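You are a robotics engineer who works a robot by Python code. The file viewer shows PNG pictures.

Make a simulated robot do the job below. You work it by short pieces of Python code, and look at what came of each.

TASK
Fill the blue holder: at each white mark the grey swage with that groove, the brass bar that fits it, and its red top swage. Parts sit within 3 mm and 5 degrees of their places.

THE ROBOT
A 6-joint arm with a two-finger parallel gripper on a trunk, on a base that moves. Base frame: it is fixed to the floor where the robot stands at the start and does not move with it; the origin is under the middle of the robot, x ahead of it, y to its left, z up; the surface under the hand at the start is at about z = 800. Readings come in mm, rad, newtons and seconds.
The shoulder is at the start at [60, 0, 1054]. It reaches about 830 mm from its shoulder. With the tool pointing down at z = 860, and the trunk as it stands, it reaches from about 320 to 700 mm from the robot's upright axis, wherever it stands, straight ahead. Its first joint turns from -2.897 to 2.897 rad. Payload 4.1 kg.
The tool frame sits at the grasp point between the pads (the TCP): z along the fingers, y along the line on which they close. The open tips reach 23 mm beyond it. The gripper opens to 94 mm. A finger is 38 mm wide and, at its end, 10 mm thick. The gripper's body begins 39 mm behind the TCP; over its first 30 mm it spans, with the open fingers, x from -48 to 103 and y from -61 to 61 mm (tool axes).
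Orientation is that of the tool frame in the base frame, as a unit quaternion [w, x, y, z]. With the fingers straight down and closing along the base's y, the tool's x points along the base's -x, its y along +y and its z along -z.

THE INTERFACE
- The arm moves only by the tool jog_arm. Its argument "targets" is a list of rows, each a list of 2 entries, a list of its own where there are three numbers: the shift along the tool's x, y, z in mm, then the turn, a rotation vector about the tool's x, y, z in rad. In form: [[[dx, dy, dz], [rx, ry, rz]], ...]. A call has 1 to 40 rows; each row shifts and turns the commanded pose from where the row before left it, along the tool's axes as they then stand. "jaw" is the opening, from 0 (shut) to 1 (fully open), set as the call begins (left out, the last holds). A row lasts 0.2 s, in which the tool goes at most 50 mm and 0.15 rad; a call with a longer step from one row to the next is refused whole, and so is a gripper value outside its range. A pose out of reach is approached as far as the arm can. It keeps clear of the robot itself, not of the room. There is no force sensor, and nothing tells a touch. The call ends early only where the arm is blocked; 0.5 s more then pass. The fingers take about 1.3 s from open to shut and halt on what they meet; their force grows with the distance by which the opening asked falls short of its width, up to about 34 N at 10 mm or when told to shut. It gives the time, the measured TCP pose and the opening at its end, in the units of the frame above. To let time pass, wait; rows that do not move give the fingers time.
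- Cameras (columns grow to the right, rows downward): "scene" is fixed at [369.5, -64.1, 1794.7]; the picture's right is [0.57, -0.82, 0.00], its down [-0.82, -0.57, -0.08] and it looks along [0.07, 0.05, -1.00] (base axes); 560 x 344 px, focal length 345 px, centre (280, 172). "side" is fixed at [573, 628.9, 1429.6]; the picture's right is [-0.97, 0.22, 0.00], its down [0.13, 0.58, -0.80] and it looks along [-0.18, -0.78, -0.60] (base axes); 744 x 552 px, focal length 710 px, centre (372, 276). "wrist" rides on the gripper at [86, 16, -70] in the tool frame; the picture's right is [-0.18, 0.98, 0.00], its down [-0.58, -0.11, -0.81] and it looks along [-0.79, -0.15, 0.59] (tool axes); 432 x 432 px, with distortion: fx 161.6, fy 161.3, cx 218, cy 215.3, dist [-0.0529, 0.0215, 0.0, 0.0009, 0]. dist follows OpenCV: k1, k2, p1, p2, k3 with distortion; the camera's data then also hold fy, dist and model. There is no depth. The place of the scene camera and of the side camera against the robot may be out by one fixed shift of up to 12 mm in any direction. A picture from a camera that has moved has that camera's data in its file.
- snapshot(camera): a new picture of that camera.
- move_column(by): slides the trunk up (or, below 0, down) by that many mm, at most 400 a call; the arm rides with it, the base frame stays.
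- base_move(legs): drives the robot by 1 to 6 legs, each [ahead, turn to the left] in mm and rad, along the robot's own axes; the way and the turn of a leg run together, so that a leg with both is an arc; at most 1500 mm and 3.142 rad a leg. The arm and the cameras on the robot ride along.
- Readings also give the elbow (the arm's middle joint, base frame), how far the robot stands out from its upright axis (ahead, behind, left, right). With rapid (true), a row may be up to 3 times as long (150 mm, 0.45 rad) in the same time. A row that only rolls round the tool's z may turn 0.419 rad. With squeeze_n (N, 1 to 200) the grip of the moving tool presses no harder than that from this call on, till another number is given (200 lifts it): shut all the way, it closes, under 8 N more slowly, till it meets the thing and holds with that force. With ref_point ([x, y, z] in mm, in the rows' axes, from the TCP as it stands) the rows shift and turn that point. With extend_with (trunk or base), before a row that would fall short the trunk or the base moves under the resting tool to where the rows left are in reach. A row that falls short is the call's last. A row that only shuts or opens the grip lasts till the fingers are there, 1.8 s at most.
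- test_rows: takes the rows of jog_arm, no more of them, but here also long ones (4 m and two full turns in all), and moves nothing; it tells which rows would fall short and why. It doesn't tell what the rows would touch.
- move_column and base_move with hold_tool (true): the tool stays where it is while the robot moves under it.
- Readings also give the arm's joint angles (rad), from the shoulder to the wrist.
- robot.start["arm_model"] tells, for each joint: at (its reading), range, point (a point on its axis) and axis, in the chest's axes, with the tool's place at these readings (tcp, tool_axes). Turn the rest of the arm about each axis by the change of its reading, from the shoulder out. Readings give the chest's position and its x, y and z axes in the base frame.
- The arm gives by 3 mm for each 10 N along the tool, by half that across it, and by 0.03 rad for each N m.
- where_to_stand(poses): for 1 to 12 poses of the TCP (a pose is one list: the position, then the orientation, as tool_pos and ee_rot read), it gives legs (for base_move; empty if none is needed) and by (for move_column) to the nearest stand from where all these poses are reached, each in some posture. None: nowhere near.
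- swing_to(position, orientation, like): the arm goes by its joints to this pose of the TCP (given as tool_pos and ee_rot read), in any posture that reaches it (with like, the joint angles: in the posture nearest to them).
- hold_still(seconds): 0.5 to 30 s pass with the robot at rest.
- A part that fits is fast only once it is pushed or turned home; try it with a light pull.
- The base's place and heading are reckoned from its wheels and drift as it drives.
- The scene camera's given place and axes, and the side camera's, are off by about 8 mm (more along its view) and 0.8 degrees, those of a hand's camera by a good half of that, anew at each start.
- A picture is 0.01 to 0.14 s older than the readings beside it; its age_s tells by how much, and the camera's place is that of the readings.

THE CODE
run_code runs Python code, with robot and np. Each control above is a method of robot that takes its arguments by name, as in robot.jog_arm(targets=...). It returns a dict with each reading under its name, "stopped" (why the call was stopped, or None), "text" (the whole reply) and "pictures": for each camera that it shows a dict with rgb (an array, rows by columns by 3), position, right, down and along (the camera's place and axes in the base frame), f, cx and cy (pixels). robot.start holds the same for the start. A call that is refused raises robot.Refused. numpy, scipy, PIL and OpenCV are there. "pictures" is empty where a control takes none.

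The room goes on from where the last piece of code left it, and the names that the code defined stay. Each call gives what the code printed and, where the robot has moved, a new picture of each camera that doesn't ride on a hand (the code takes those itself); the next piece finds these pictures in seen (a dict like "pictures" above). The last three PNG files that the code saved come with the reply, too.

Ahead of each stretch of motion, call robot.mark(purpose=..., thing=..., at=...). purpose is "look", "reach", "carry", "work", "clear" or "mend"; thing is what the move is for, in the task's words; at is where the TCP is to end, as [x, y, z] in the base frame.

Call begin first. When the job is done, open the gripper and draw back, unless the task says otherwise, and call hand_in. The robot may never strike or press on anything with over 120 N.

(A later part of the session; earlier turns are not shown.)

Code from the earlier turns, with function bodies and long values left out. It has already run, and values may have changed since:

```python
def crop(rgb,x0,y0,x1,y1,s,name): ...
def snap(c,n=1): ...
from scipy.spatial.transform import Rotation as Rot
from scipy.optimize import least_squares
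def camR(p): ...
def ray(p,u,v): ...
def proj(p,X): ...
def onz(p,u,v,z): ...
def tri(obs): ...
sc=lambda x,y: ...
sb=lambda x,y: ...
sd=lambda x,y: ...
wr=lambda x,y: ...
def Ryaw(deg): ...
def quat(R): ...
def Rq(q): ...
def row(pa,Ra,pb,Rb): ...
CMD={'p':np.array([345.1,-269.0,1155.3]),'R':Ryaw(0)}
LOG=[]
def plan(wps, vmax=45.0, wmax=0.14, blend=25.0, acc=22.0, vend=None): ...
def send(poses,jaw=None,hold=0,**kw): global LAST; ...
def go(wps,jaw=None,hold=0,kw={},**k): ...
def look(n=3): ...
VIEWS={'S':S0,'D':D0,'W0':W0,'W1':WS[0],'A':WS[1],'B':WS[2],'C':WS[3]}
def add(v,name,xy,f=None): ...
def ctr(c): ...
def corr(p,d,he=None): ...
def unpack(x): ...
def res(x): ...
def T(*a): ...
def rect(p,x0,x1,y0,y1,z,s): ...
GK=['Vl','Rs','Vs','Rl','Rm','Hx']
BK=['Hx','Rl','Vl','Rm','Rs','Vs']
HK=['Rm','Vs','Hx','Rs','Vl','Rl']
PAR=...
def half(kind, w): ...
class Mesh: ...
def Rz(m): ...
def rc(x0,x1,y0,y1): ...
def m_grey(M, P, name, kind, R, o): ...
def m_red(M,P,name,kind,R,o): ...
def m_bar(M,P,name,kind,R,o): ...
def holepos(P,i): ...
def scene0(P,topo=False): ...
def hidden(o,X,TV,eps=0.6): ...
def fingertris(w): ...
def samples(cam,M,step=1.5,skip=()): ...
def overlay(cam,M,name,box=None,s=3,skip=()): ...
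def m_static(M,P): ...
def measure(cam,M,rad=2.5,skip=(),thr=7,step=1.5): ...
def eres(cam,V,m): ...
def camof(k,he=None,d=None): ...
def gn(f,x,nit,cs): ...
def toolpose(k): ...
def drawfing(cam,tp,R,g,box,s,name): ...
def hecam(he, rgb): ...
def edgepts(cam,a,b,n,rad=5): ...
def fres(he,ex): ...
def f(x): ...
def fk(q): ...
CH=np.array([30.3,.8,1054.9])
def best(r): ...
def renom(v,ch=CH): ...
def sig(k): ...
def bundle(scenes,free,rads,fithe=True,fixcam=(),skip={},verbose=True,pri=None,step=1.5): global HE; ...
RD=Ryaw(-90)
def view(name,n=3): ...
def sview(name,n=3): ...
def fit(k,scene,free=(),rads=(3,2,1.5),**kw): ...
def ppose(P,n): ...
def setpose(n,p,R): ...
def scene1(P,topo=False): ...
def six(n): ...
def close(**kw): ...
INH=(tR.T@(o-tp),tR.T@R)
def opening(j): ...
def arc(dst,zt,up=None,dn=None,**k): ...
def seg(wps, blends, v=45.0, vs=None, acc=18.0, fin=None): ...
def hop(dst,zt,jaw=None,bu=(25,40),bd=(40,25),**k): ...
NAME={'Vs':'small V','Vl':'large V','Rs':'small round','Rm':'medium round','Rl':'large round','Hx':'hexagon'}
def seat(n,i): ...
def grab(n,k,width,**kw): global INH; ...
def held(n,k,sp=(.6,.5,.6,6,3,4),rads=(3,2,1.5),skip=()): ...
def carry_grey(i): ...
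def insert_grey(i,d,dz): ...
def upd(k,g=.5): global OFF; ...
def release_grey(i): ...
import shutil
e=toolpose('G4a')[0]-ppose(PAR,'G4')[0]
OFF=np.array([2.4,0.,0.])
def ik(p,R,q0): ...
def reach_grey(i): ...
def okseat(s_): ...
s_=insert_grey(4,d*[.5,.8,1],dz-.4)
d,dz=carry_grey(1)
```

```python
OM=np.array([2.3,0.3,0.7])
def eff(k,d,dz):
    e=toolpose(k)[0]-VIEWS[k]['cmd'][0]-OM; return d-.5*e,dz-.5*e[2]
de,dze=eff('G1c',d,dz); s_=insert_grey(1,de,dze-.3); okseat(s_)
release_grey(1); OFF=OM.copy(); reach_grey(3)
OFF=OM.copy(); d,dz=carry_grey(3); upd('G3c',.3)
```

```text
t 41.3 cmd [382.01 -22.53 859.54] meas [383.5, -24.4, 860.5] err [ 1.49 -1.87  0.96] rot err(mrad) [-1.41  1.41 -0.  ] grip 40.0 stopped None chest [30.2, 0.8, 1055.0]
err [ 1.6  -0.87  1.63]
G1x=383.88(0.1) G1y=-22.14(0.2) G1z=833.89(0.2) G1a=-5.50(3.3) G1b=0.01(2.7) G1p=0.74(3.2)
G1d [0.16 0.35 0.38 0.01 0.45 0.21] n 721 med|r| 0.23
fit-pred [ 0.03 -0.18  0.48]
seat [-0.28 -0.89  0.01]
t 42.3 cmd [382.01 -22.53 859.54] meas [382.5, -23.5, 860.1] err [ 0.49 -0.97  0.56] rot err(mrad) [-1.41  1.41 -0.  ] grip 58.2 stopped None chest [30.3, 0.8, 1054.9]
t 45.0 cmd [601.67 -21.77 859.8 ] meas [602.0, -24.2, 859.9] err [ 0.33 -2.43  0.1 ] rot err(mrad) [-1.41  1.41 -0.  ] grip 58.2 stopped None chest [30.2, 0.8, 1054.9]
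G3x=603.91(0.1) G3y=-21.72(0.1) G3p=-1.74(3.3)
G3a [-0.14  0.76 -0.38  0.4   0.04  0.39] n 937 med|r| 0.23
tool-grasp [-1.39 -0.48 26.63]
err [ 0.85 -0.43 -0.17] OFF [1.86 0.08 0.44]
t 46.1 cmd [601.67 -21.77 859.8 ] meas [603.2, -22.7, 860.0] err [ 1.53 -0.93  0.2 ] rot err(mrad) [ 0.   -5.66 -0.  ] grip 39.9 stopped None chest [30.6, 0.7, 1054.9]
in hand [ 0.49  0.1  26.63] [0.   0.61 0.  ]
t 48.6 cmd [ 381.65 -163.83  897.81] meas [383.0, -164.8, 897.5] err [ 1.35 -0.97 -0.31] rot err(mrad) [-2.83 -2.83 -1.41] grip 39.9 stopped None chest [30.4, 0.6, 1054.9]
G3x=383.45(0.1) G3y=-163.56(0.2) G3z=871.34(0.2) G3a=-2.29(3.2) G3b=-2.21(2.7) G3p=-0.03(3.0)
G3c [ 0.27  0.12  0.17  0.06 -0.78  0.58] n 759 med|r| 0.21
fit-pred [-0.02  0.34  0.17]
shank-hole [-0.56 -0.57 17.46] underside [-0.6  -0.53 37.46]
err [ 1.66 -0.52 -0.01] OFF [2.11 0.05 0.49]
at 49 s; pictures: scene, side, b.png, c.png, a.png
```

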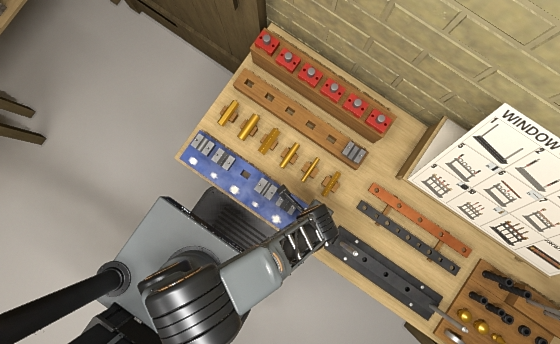

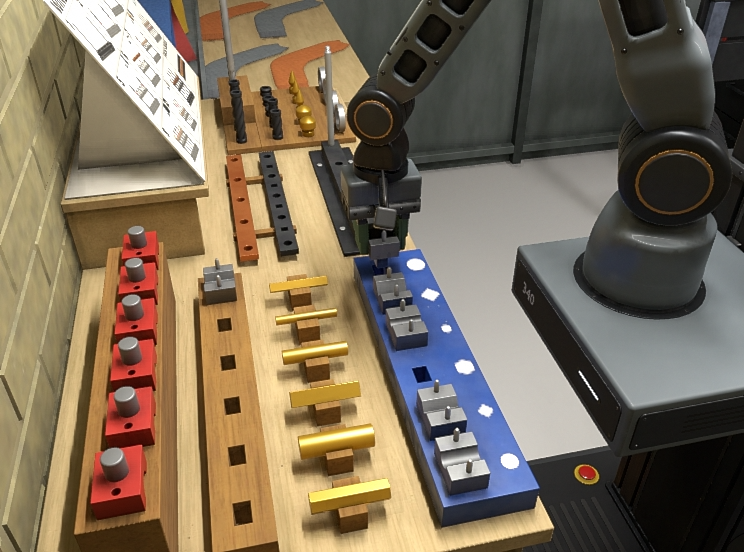

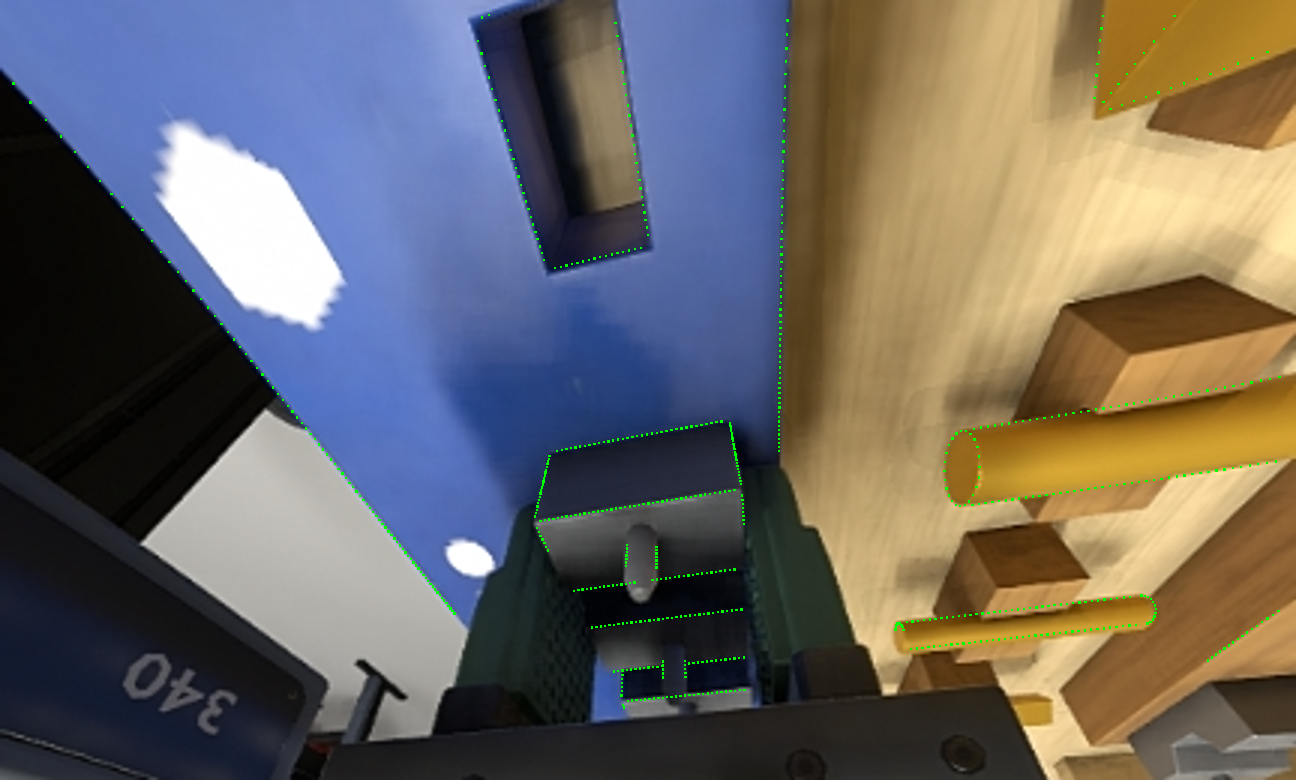

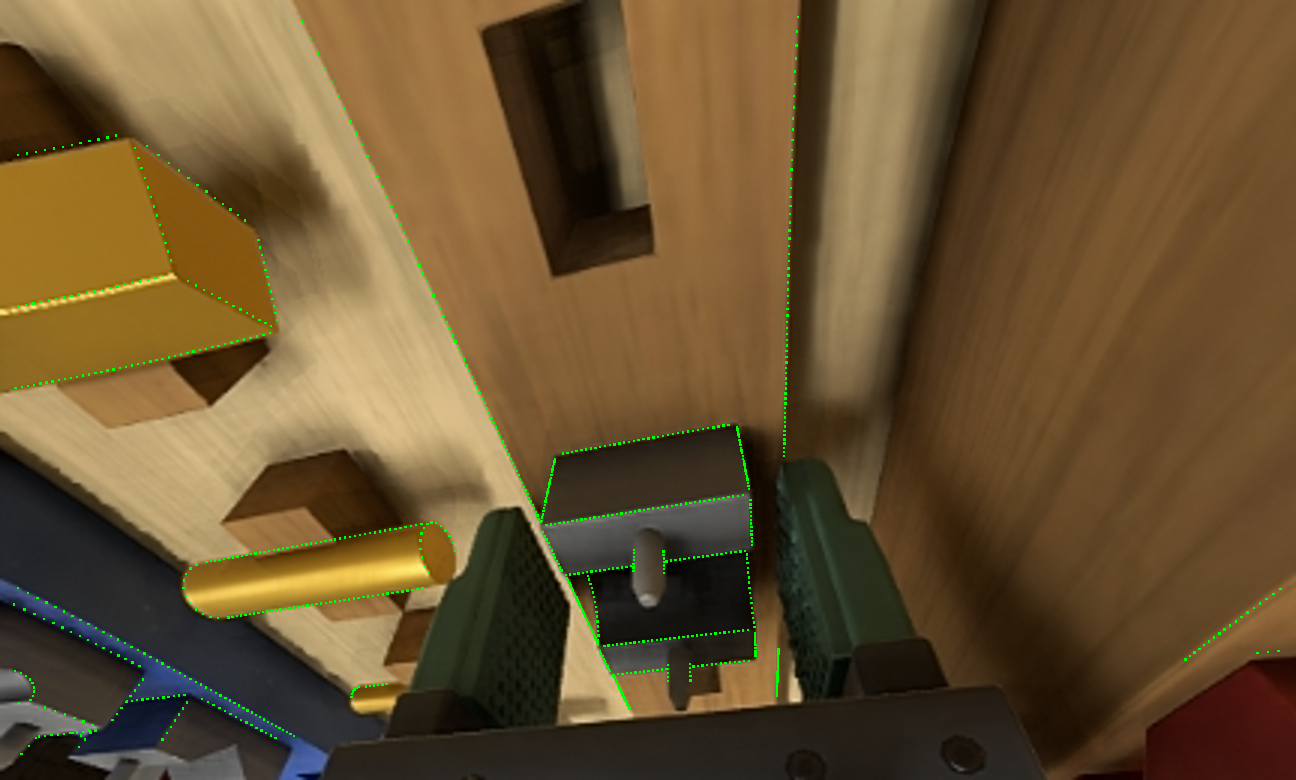

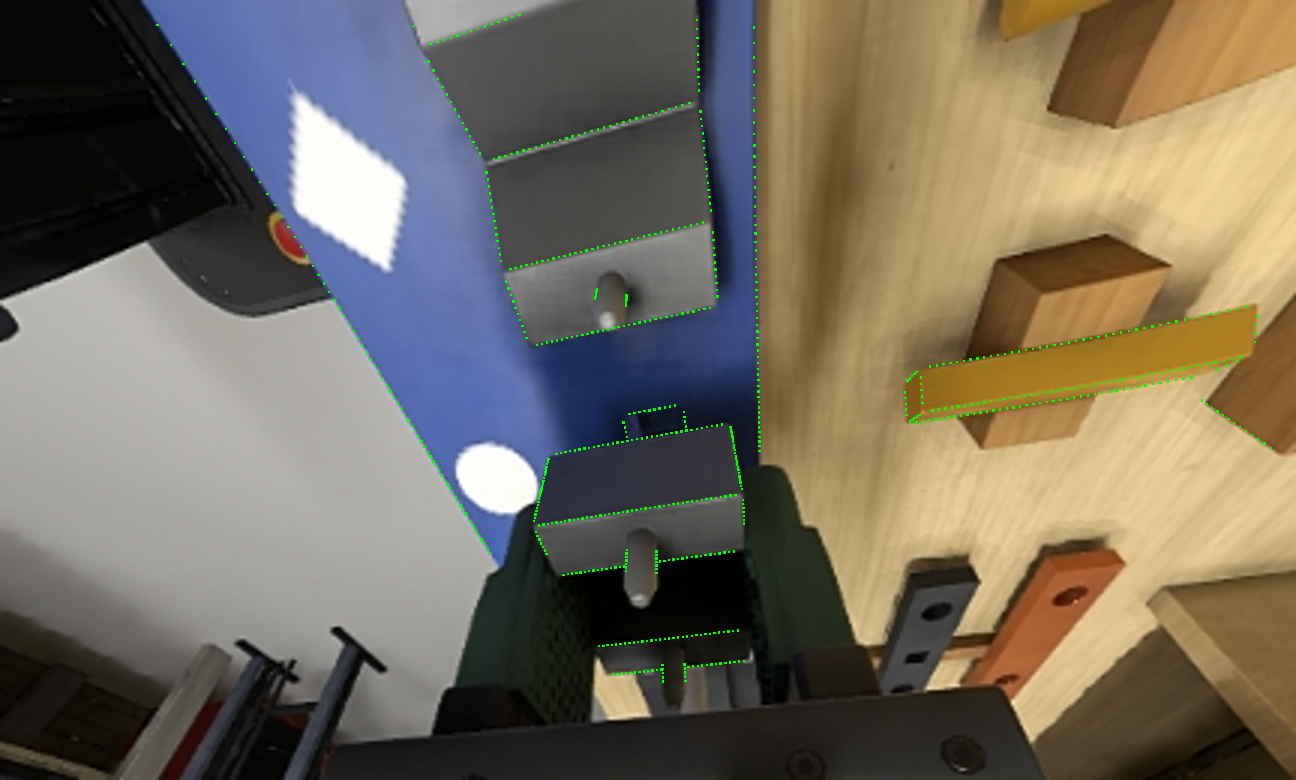

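```python
OM=np.array([1.8,-0.2,0.5])
de,dze=eff('G3c',d,dz); s_=insert_grey(3,de,dze-.3); okseat(s_)
S_,D_=camof('S'),camof('D')
print('easel shelf corner',tri([(S_,1192/3,528/3),(D_,416/2,372/2)]),'poster low corner',tri([(S_,1226/3,540/3),(D_,411/2,361/2)]))
y_=tri([(S_,1226/3,540/3),(D_,411/2,361/2)])[0][1]; o,dd=ray(S_,1512/3,310/3); print('poster top corner',o+dd*(y_-o[1])/dd[1])
```

```text
t 50.1 cmd [ 382.14 -163.42  859.4 ] meas [382.4, -164.4, 860.6] err [ 0.26 -0.98  1.2 ] rot err(mrad) [-4.24 -4.24 -1.41] grip 39.9 stopped None chest [30.4, 0.6, 1054.9]
err [ 1.34 -0.4   1.39]
G3x=383.71(0.1) G3y=-163.24(0.2) G3z=833.88(0.2) G3a=-6.72(3.6) G3b=-3.51(2.7) G3p=-0.93(3.1)
G3d [ 0.06  0.1  -0.44 -0.11 -0.3   0.05] n 821 med|r| 0.19
fit-pred [-0.    0.24  0.25]
seat [-0.34 -0.2  -0.  ]
easel shelf corner (array([ 600.61, -281.36,  928.54]), [2.0, 2.0]) poster low corner (array([ 606.77, -311.36,  922.48]), [1.1, 1.1])
poster top corner [ 762.75 -311.36 1170.69]
at 50 s; pictures: scene, side, b.png
```

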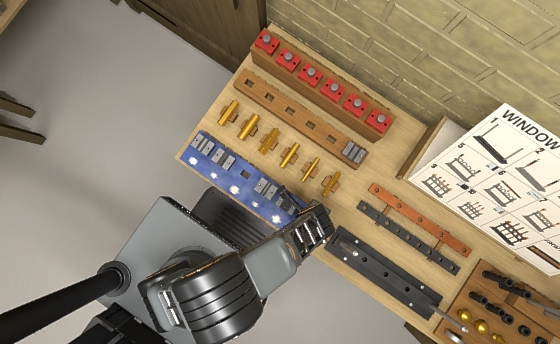

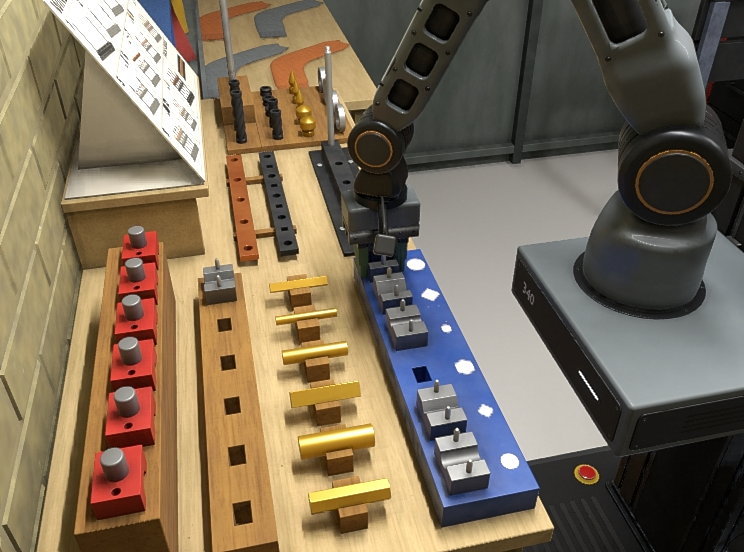

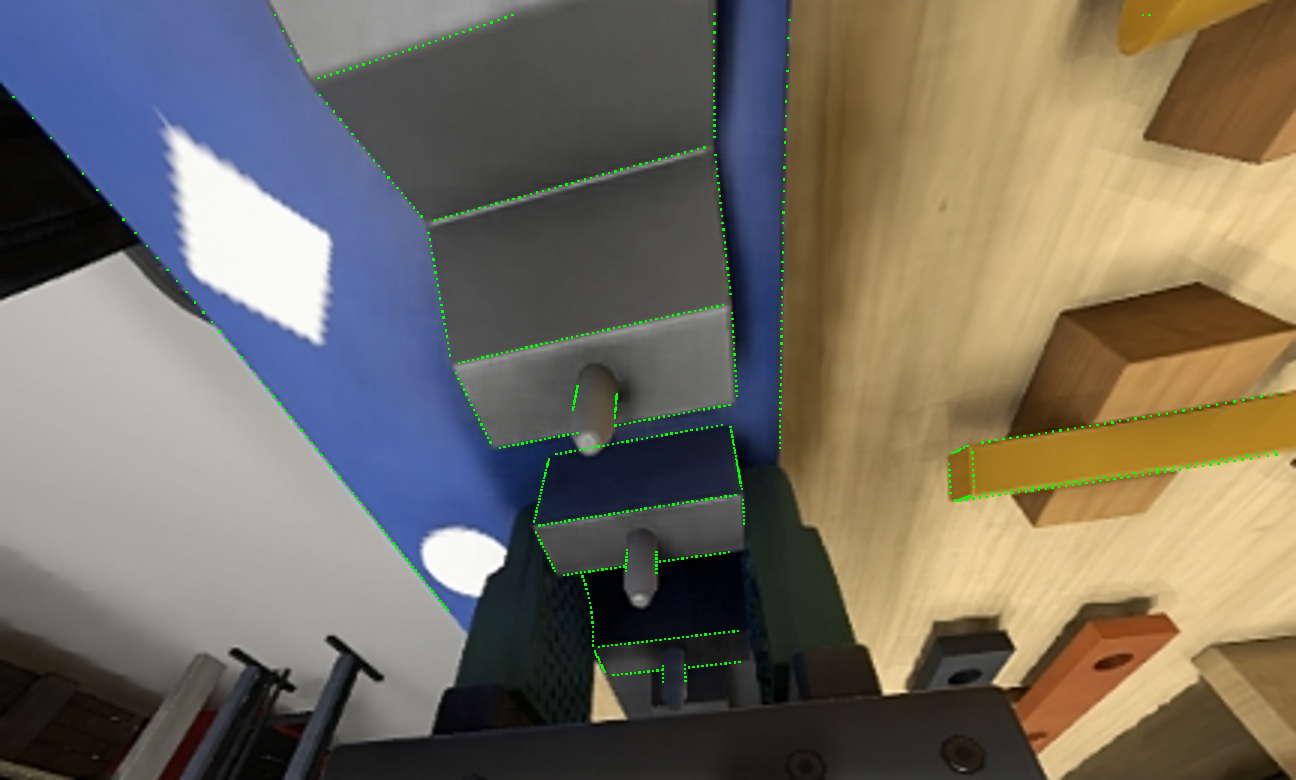

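```python
release_grey(3); OFF=OM.copy(); reach_grey(5)
OFF=OM.copy(); d,dz=carry_grey(5); upd('G5c',.3)
```

```text
t 50.8 cmd [ 382.14 -163.42  859.4 ] meas [382.5, -164.4, 860.4] err [ 0.36 -0.98  1.  ] rot err(mrad) [-2.83 -2.83 -1.41] grip 57.9 stopped None chest [30.3, 0.7, 1055.0]
t 53.4 cmd [ 602.06 -163.31  860.  ] meas [602.6, -164.5, 859.9] err [ 0.54 -1.19 -0.1 ] rot err(mrad) [-2.83 -2.83 -1.41] grip 57.9 stopped None chest [30.4, 0.7, 1054.9]
G5x=603.84(0.1) G5y=-163.89(0.1) G5p=-2.24(3.2)
G5a [ 0.    0.26 -0.26  0.78  0.15  0.55] n 729 med|r| 0.23
tool-grasp [-0.67  0.19 26.43]
err [ 1.11 -0.39 -0.57] OFF [ 1.59 -0.26  0.18]
t 54.3 cmd [ 602.06 -163.31  860.  ] meas [602.6, -164.5, 860.1] err [ 0.54 -1.19  0.1 ] rot err(mrad) [-4.24 -4.24 -1.41] grip 40.0 stopped None chest [30.3, 0.7, 1054.9]
in hand [-0.16  0.1  26.43] [0.   1.27 0.  ]
t 57.1 cmd [382.31  50.   897.82] meas [383.2, 47.8, 897.0] err [ 0.89 -2.2  -0.82] rot err(mrad) [ 0.  0. -0.] grip 40.0 stopped None chest [30.6, 0.8, 1054.9]
G5x=384.44(0.1) G5y=48.60(0.2) G5z=871.82(0.2) G5a=-1.97(3.3) G5b=1.04(2.7) G5p=2.63(2.8)
G5c [ 0.4  -0.23  0.14  0.94  1.61  1.99] n 1092 med|r| 0.28
fit-pred [-0.07  0.2   0.13]
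shank-hole [ 0.21 -1.09 17.94] underside [ 0.23 -1.05 37.93]
err [ 2.06 -1.51  0.3 ] OFF [ 1.88 -0.59  0.44]
at 57 s; pictures: scene, side, c.png, a.png
```

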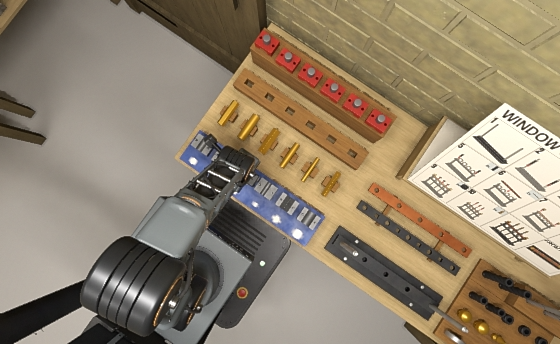

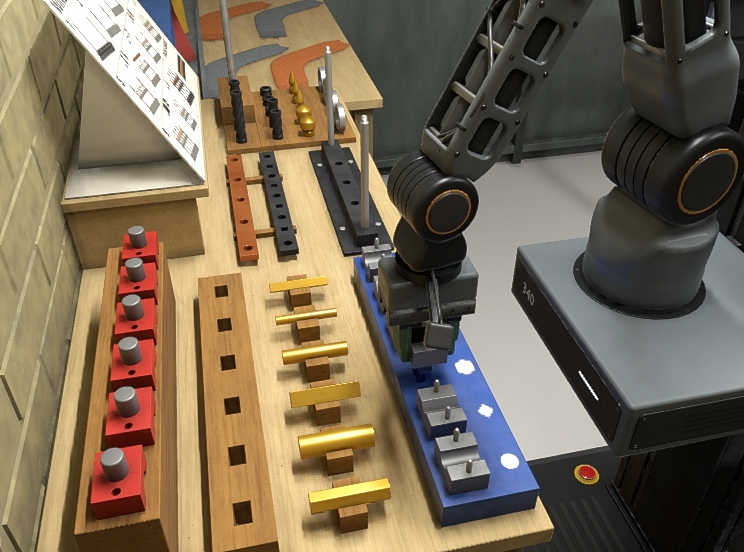

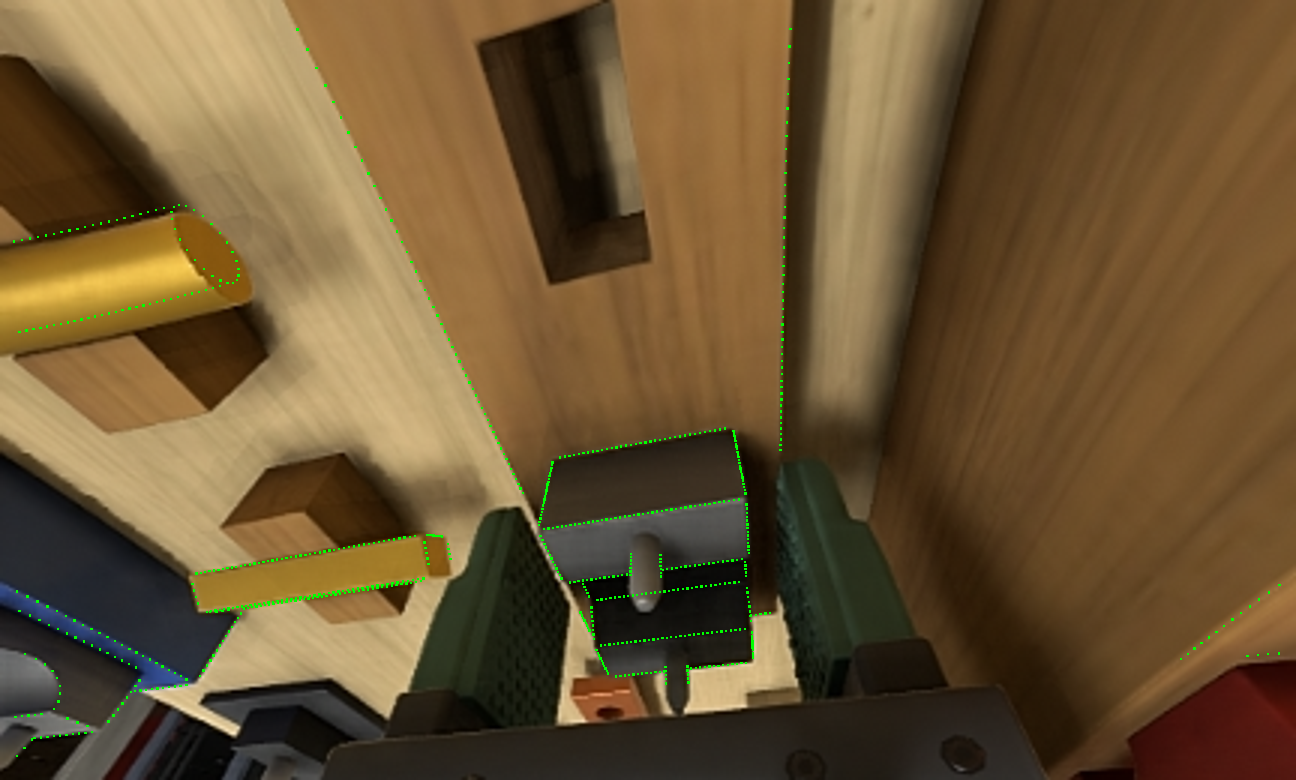

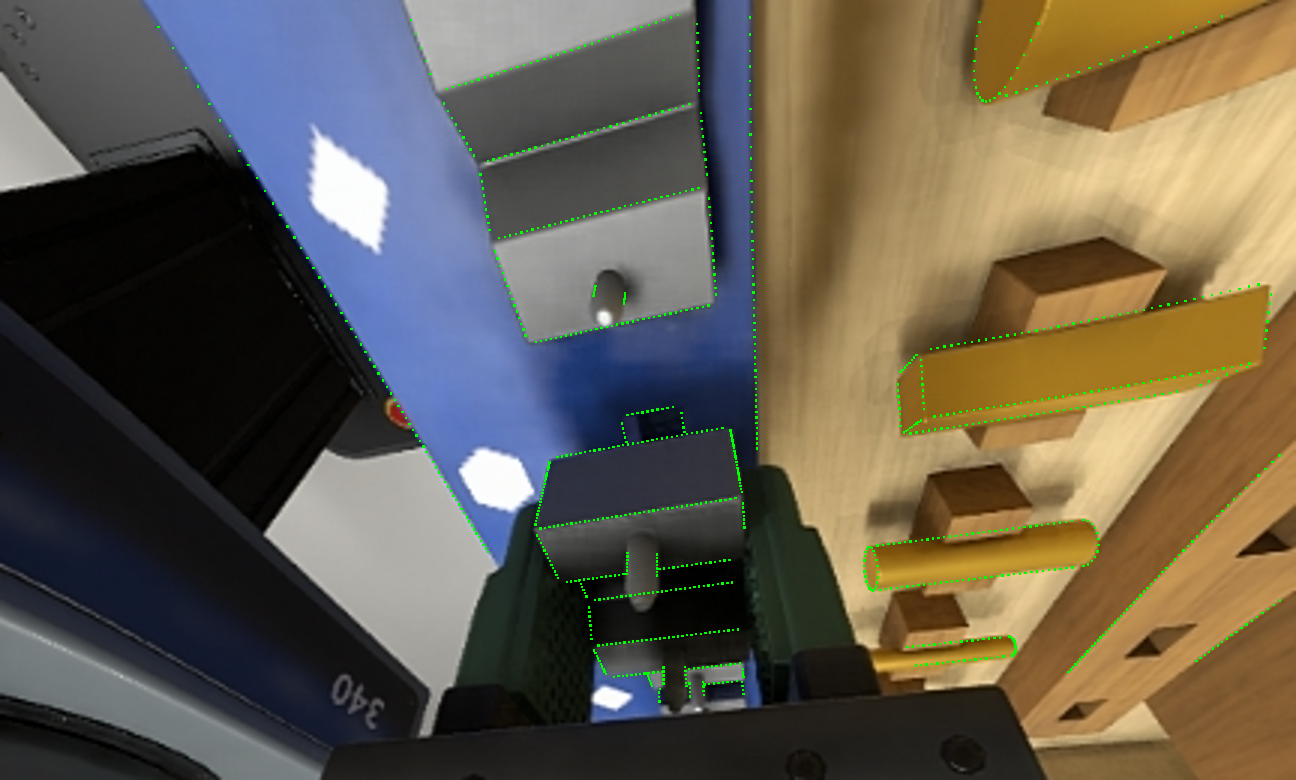

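```python
de,dze=eff('G5c',d,dz); s_=insert_grey(5,de,dze-.3); okseat(s_)
def sceneB(P,topo=False):
    M=Mesh(topo); m_static(M,P)
    for i in range(6):
        o,R=ppose(P,f'B{i}'); m_bar(M,P,f'B{i}',BK[i],R,o)
    M.V=np.vstack(M.V); return M
PAR.update(bRs=6.,B4y=-92.4,B4p=0.,bVs=8.6)
ks=['g2a','g2c','g2d','G0a','G0c','G4a','G4c','G1a','G1c','G3a','G3c','G5a','G5c','A','B','C']
ms=bundle({k:sceneB for k in ks},[f'B{i}{c}' for i in range(6) for c in 'xyzp']+['bl','bVl','bVs','bRl','bRm','bRs','bHx'],[3,2,1.5],fithe=False,fixcam=ks,skip={k:('hold','grack','rrack')+tuple(f'hole{i}' for i in range(6)) for k in ks})
overlay(camof('G5a'),sceneB(PAR,True),'a.png')
```

```text
t 58.4 cmd [382.23  50.43 859.08] meas [383.8, 49.0, 859.5] err [ 1.57 -1.43  0.42] rot err(mrad) [ 0.  0. -0.] grip 40.0 stopped None chest [30.4, 0.9, 1055.0]
err [ 1.98 -0.79  0.91]
G5x=384.68(0.1) G5y=49.68(0.2) G5z=833.96(0.2) G5a=-4.53(3.4) G5b=1.72(2.7) G5p=1.10(3.2)
G5d [0.62 0.03 0.37 0.38 1.98 0.8 ] n 963 med|r| 0.28
fit-pred [0.09 0.14 0.14]
seat [0.47 0.04 0.07]
B0x=498.84 B0y=191.28 B0z=826.76 B0p=-2.72 B1x=499.07 B1y=120.34 B1z=827.23 B1p=1.47 B2x=498.99 B2y=49.65 B2z=827.12 B2p=-1.03 B3x=499.05 B3y=-21.58 B3z=827.27 B3p=1.55 B4x=498.93 B4y=-92.70 B4z=827.12 B4p=-0.40 B5x=498.83 B5y=-163.51 B5z=827.00 B5p=4.20 bl=79.22 bVl=12.55 bVs=8.54 bRl=12.53 bRm=8.97 bRs=6.02 bHx=11.50
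g2a [ 0.02  0.06 -0.54  0.56  0.73 -0.24] n 285 med|r| 0.26
g2c [ 0.25  0.34  0.51  0.1  -0.07  0.29] n 299 med|r| 0.25
g2d [ 0.42  0.46  0.13  0.18 -0.91  0.39] n 274 med|r| 0.32
G0a [-0.14  0.72 -0.1   0.98  0.44  1.1 ] n 220 med|r| 0.3
G0c [ 0.22  0.46  0.38 -0.18 -0.02 -0.42] n 256 med|r| 0.22
G4a [-0.03  0.11 -0.7  -0.4   2.23  0.13] n 210 med|r| 0.23
G4c [ 0.26  0.59  0.08  0.24 -0.44  0.03] n 304 med|r| 0.19
G1a [-0.02  0.22 -0.49  0.68  0.56  0.14] n 261 med|r| 0.31
G1c [ 0.6   0.07  0.05 -0.09 -0.46 -0.48] n 301 med|r| 0.27
G3a [-0.14  0.76 -0.38  0.4   0.04  0.39] n 247 med|r| 0.23
G3c [ 0.27  0.12  0.17  0.06 -0.78  0.58] n 166 med|r| 0.41
G5a [ 0.    0.26 -0.26  0.78  0.15  0.55] n 236 med|r| 0.28
G5c [ 0.4  -0.23  0.14  0.94  1.61  1.99] n 354 med|r| 0.28
A [-0.15 -0.24  0.33 -0.61 -0.   -0.6 ] n 541 med|r| 0.28
B [ 0.14 -0.08 -0.36  0.26  0.35  0.82] n 323 med|r| 0.31
C [-0.26  0.16 -0.34  0.16  0.73  0.09] n 376 med|r| 0.21
at 58 s; pictures: scene, side, b.png, a.png
```

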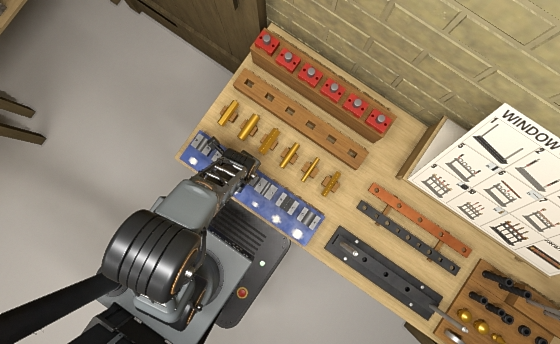

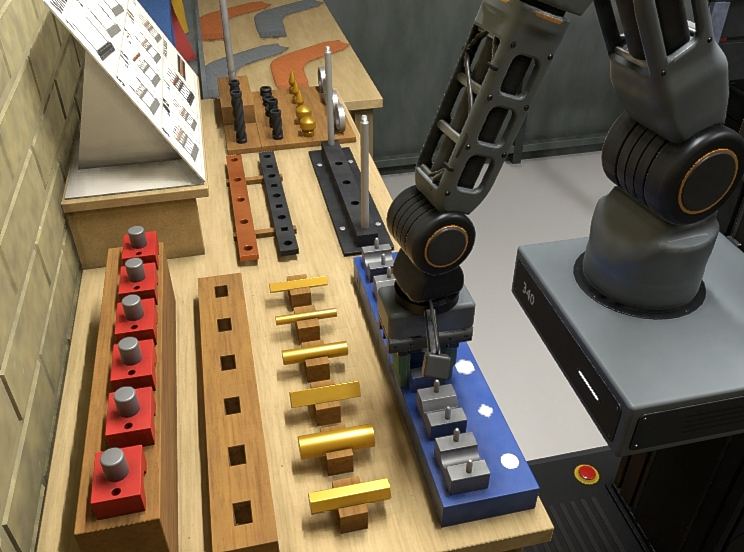

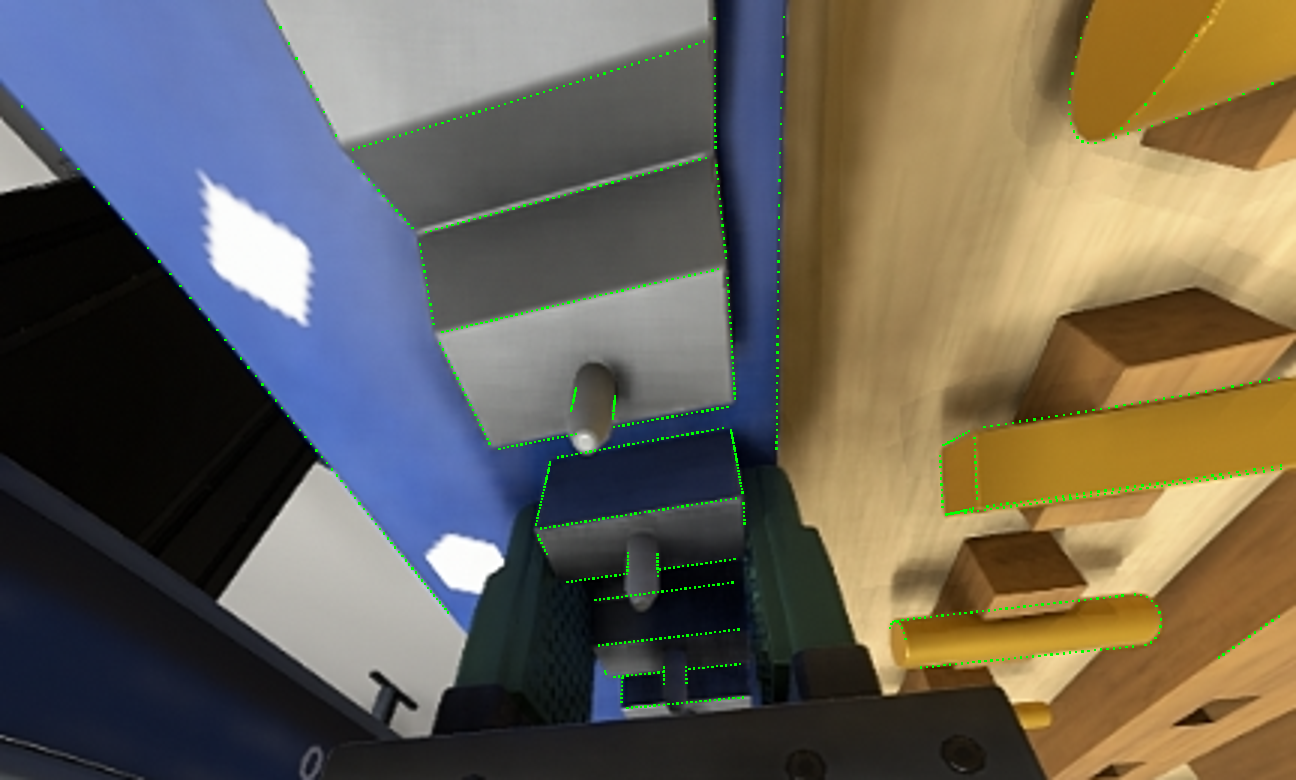

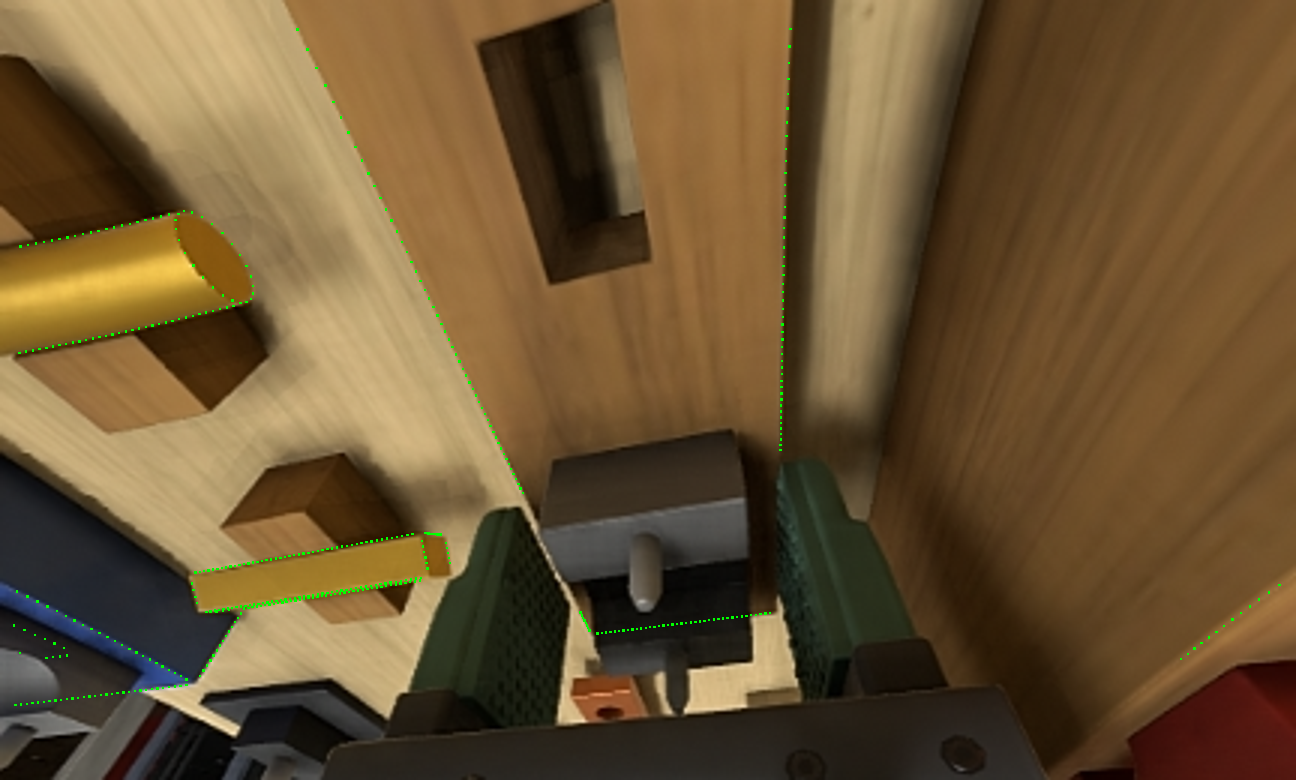

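```python
PAR['bl']=79.4
BN={'Vs':'small square','Vl':'large square','Rs':'small round','Rm':'medium round','Rl':'large round','Hx':'hexagon'}
def reach_bar(i):
    n=f'B{i}'; g=ppose(PAR,n)[0]+[0,0,9.]
    robot.mark(purpose="reach",thing=f"{BN[BK[i]]} brass bar",at=g.round().tolist())
    r=hop(g-OFF,912,jaw=1.0,bu=(14,30),bd=(35,35)); assert r['stopped'] is None
    view(n+'a'); fit(n+'a',scene1,[n+'x',n+'y'],pri={n+'x':(PAR[n+'x'],.3),n+'y':(PAR[n+'y'],.3)}); e=toolpose(n+'a')[0]-ppose(PAR,n)[0]; print('tool-grasp',e)
    overlay(camof(n+'a'),scene1(PAR,True),'c.png'); upd(n+'a',.3)
    assert abs(e[0])<2.5 and abs(e[1])<3 and 5<e[2]<13
release_grey(5); OM=np.array([1.8,-0.4,0.3]); OFF=OM.copy(); reach_bar(2)
```

```text
t 59.4 cmd [382.23  50.43 859.08] meas [383.9, 49.1, 859.2] err [ 1.67 -1.33  0.12] rot err(mrad) [ 0.  0. -0.] grip 58.1 stopped None chest [30.3, 0.8, 1054.9]
t 61.6 cmd [497.19  50.05 835.82] meas [499.1, 49.4, 836.5] err [ 1.91 -0.65  0.68] rot err(mrad) [ 0.  0. -0.] grip 93.9 stopped None chest [30.3, 0.8, 1054.9]
B2x=498.95(0.1) B2y=49.55(0.1)
B2a [-0.12  0.19 -0.18  0.11  0.69  0.91] n 725 med|r| 0.22
tool-grasp [-0.03  0.27  9.35]
err [ 1.73 -0.23  0.65] OFF [ 1.78 -0.35  0.41]
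at 62 s; pictures: scene, side, c.png
```

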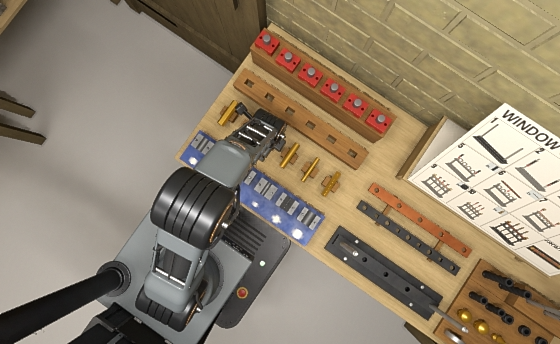

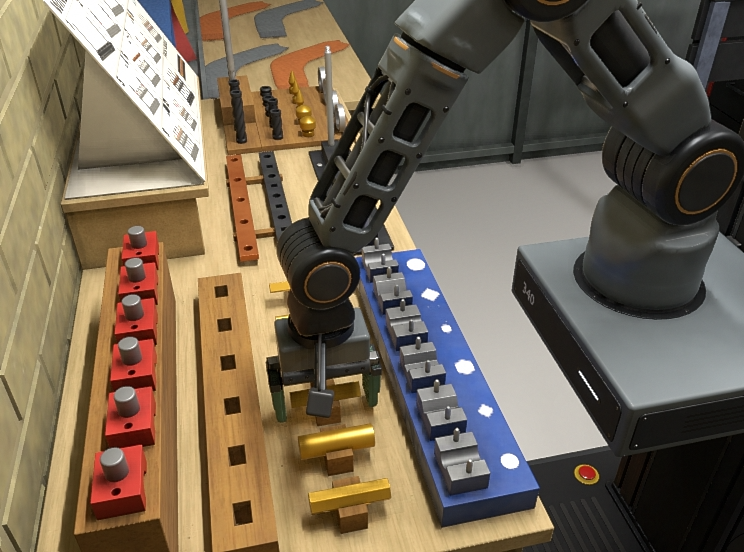

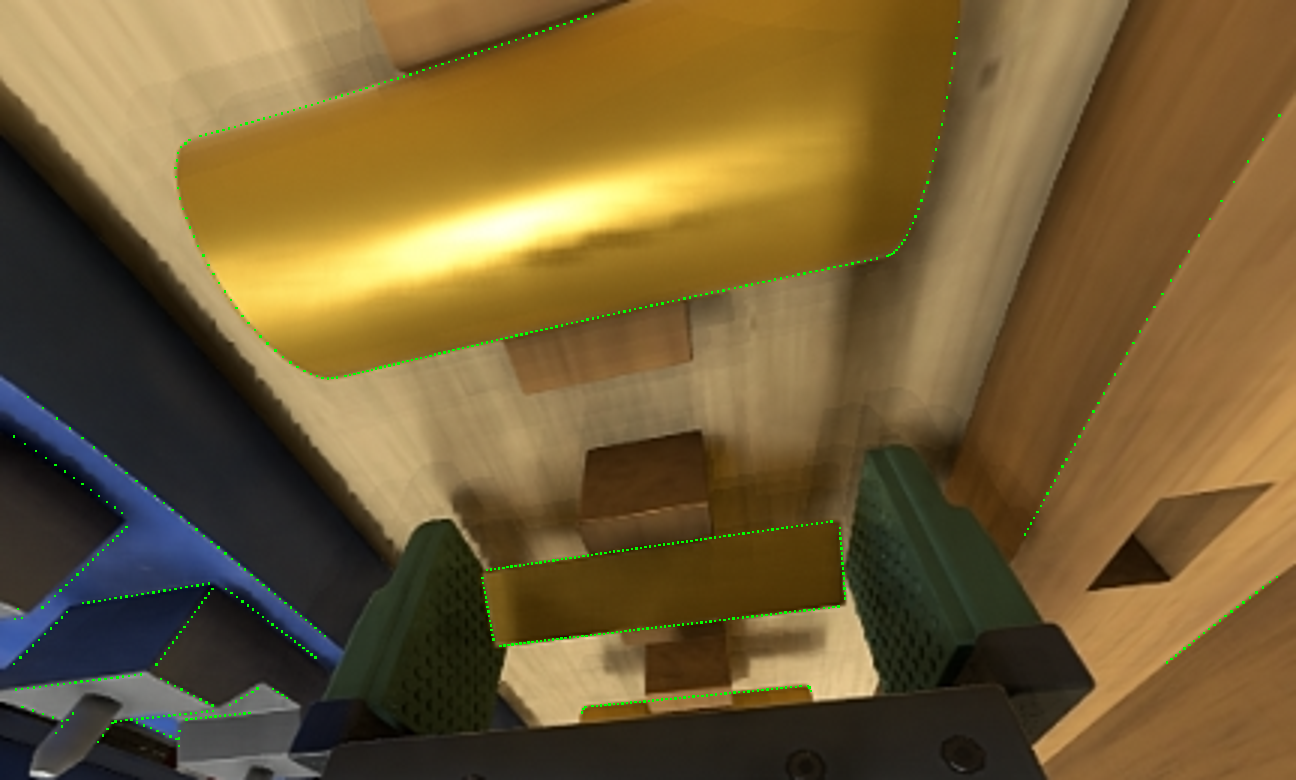

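```python
def greyof(kind): return f'G{GK.index(kind)}'
def barseat(kind):
    o,R=ppose(PAR,greyof(kind)); return o+[0,0,PAR['gt']-0.6]
def carry_bar(i):
    n=f'B{i}'; gname=greyof(BK[i]); t=barseat(BK[i]); t[0]=.5*(t[0]+holepos(PAR,HK.index(BK[i]))[0])
    grab(n,n+'a',80)
    robot.mark(purpose="carry",thing=f"{BN[BK[i]]} brass bar",at=(t-RD@INH[0]).round().tolist())
    r=hop(t+[0,0,20]-RD@INH[0]-OFF,918,bu=(45,30),bd=(30,20)); assert r['stopped'] is None
    o,R=held(n,n+'c',sp=(.4,.5,.6,15,3,4))
    fit(n+'c',scene1,[gname+'x',gname+'y'],rads=(2,1.5),pri={gname+c:(PAR[gname+c],.3) for c in 'xy'},fixcam=[n+'c'],verbose=False)
    t=barseat(BK[i]); d=o-t; print('bar-seat',d,'grey-hole',ppose(PAR,gname)[0]-holepos(PAR,HK.index(BK[i])))
    overlay(camof(n+'c'),scene1(PAR,True),'a.png'); upd(n+'c',.3); return d,d[2]
def lay_bar(i,d,dz):
    n=f'B{i}'; c0=CMD['p']-[d[0],d[1],0]
    r=send(seg([c0+[0,0,-6],c0+[0,0,-dz-.2]],[3],v=12,acc=9,fin=7)); print('err',best(r)[0]-CMD['p'])
    o,R=held(n,n+'d',sp=(.4,.5,.6,15,3,4)); e=o-barseat(BK[i]); print('seat',e); overlay(camof(n+'d'),scene1(PAR,True),'b.png'); return e
def release_bar(i):
    n=f'B{i}'; o,R=ppose(PAR,n); t=barseat(BK[i])
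    robot.mark(purpose="clear",thing=f"{BN[BK[i]]} brass bar",at=(CMD['p']+[0,0,40]).round().tolist())
    opening(1.0); setpose(n,np.r_[o[0],t[1:]],Rz(PAR[greyof(BK[i])+'p']))
d,dz=carry_bar(2)
```

```text
t 63.0 cmd [497.19  50.05 835.82] meas [499.1, 49.3, 836.4] err [ 1.91 -0.75  0.58] rot err(mrad) [-1.41 -1.41 -0.  ] grip 79.8 stopped None chest [30.3, 0.8, 1054.9]
in hand [-0.28  0.1   9.35] [ 0.   -0.91  0.  ]
t 65.5 cmd [381.98 -92.15 886.13] meas [384.0, -94.4, 885.9] err [ 2.02 -2.25 -0.23] rot err(mrad) [ 0.  0. -0.] grip 79.8 stopped None chest [30.4, 0.7, 1054.9]
B2x=384.31(0.4) B2y=-94.14(0.3) B2z=877.57(0.3) B2a=-1.54(13.1) B2b=0.15(2.6) B2p=2.09(3.0)
B2c [ 0.16  0.08  0.24 -0.08  0.19  0.46] n 1144 med|r| 0.18
fit-pred [-0.    0.16  0.11]
bar-seat [ 0.68 -1.45 20.38] grey-hole [-0.47 -0.55  0.  ]
err [ 2.22 -1.87  0.65] OFF [ 1.91 -0.81  0.48]
at 65 s; pictures: scene, side, a.png
```

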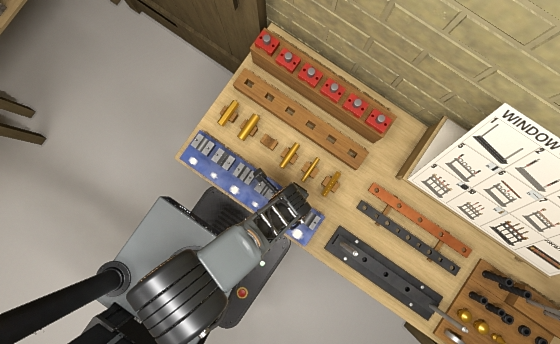

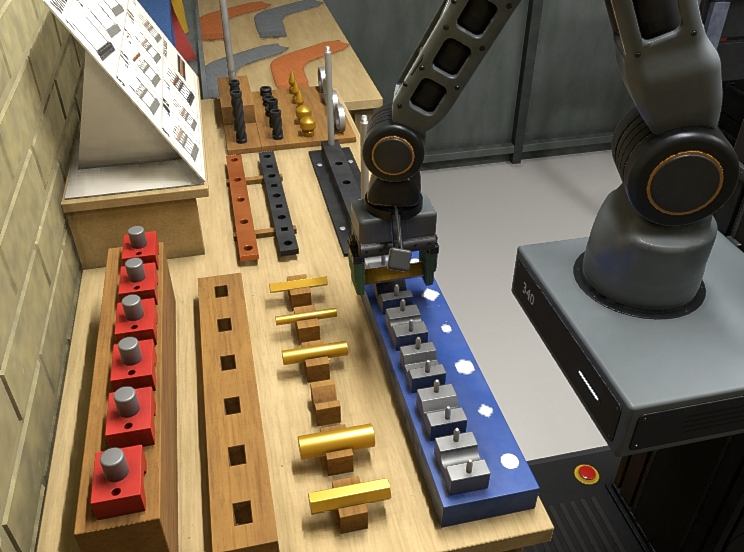

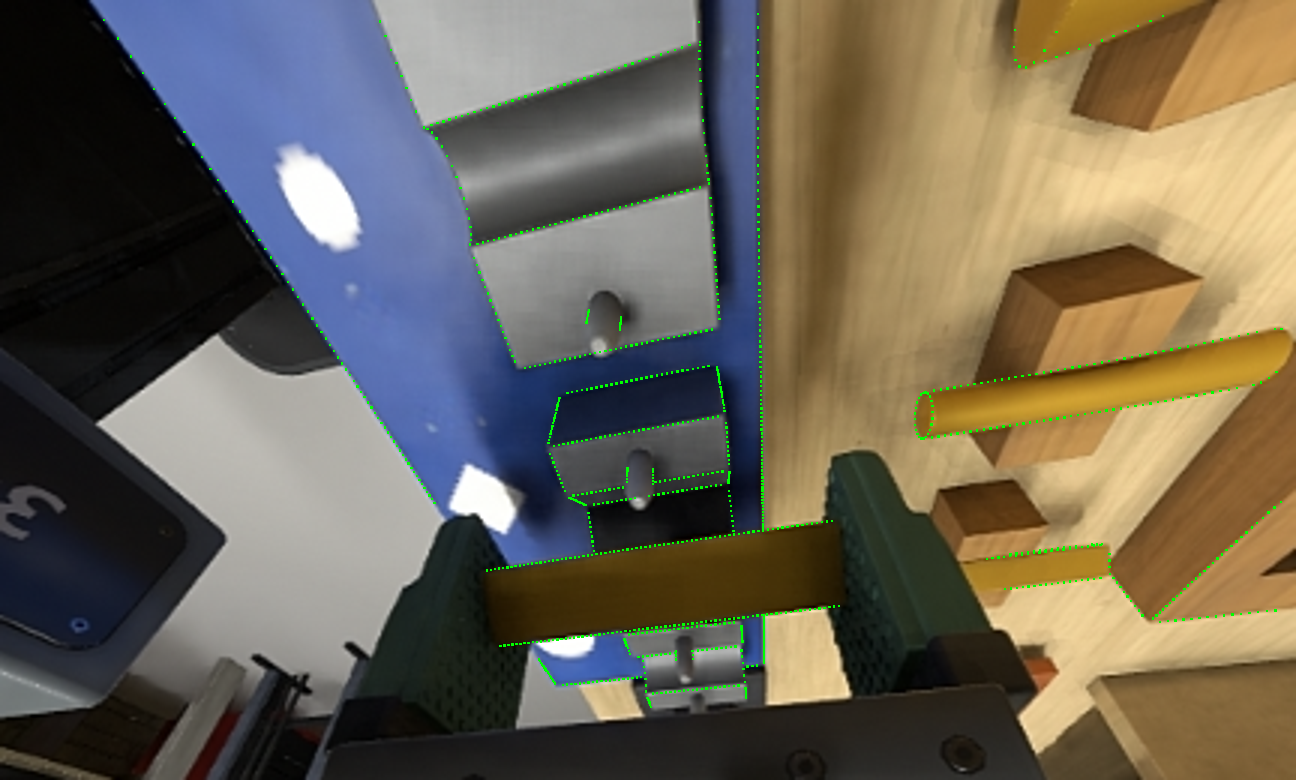

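```python
OM=np.array([1.8,-0.7,0.4])
de,dze=eff('B2c',d,dz); e=lay_bar(2,de,dze)
```

```text
t 66.3 cmd [381.52 -91.29 865.68] meas [383.9, -93.3, 865.5] err [ 2.38 -2.01 -0.18] rot err(mrad) [ 0.  0. -0.] grip 79.8 stopped None chest [30.2, 0.6, 1055.0]
err [ 2.51 -1.14  0.66]
B2x=383.66(0.4) B2y=-92.44(0.3) B2z=857.42(0.3) B2a=-1.07(13.1) B2b=-0.04(2.6) B2p=2.18(3.1)
B2d [-0.35  0.19  0.25 -0.39  0.21  0.41] n 1124 med|r| 0.2
fit-pred [-0.    0.2   0.11]
seat [0.02 0.24 0.24]
at 66 s; pictures: scene, side, b.png
```

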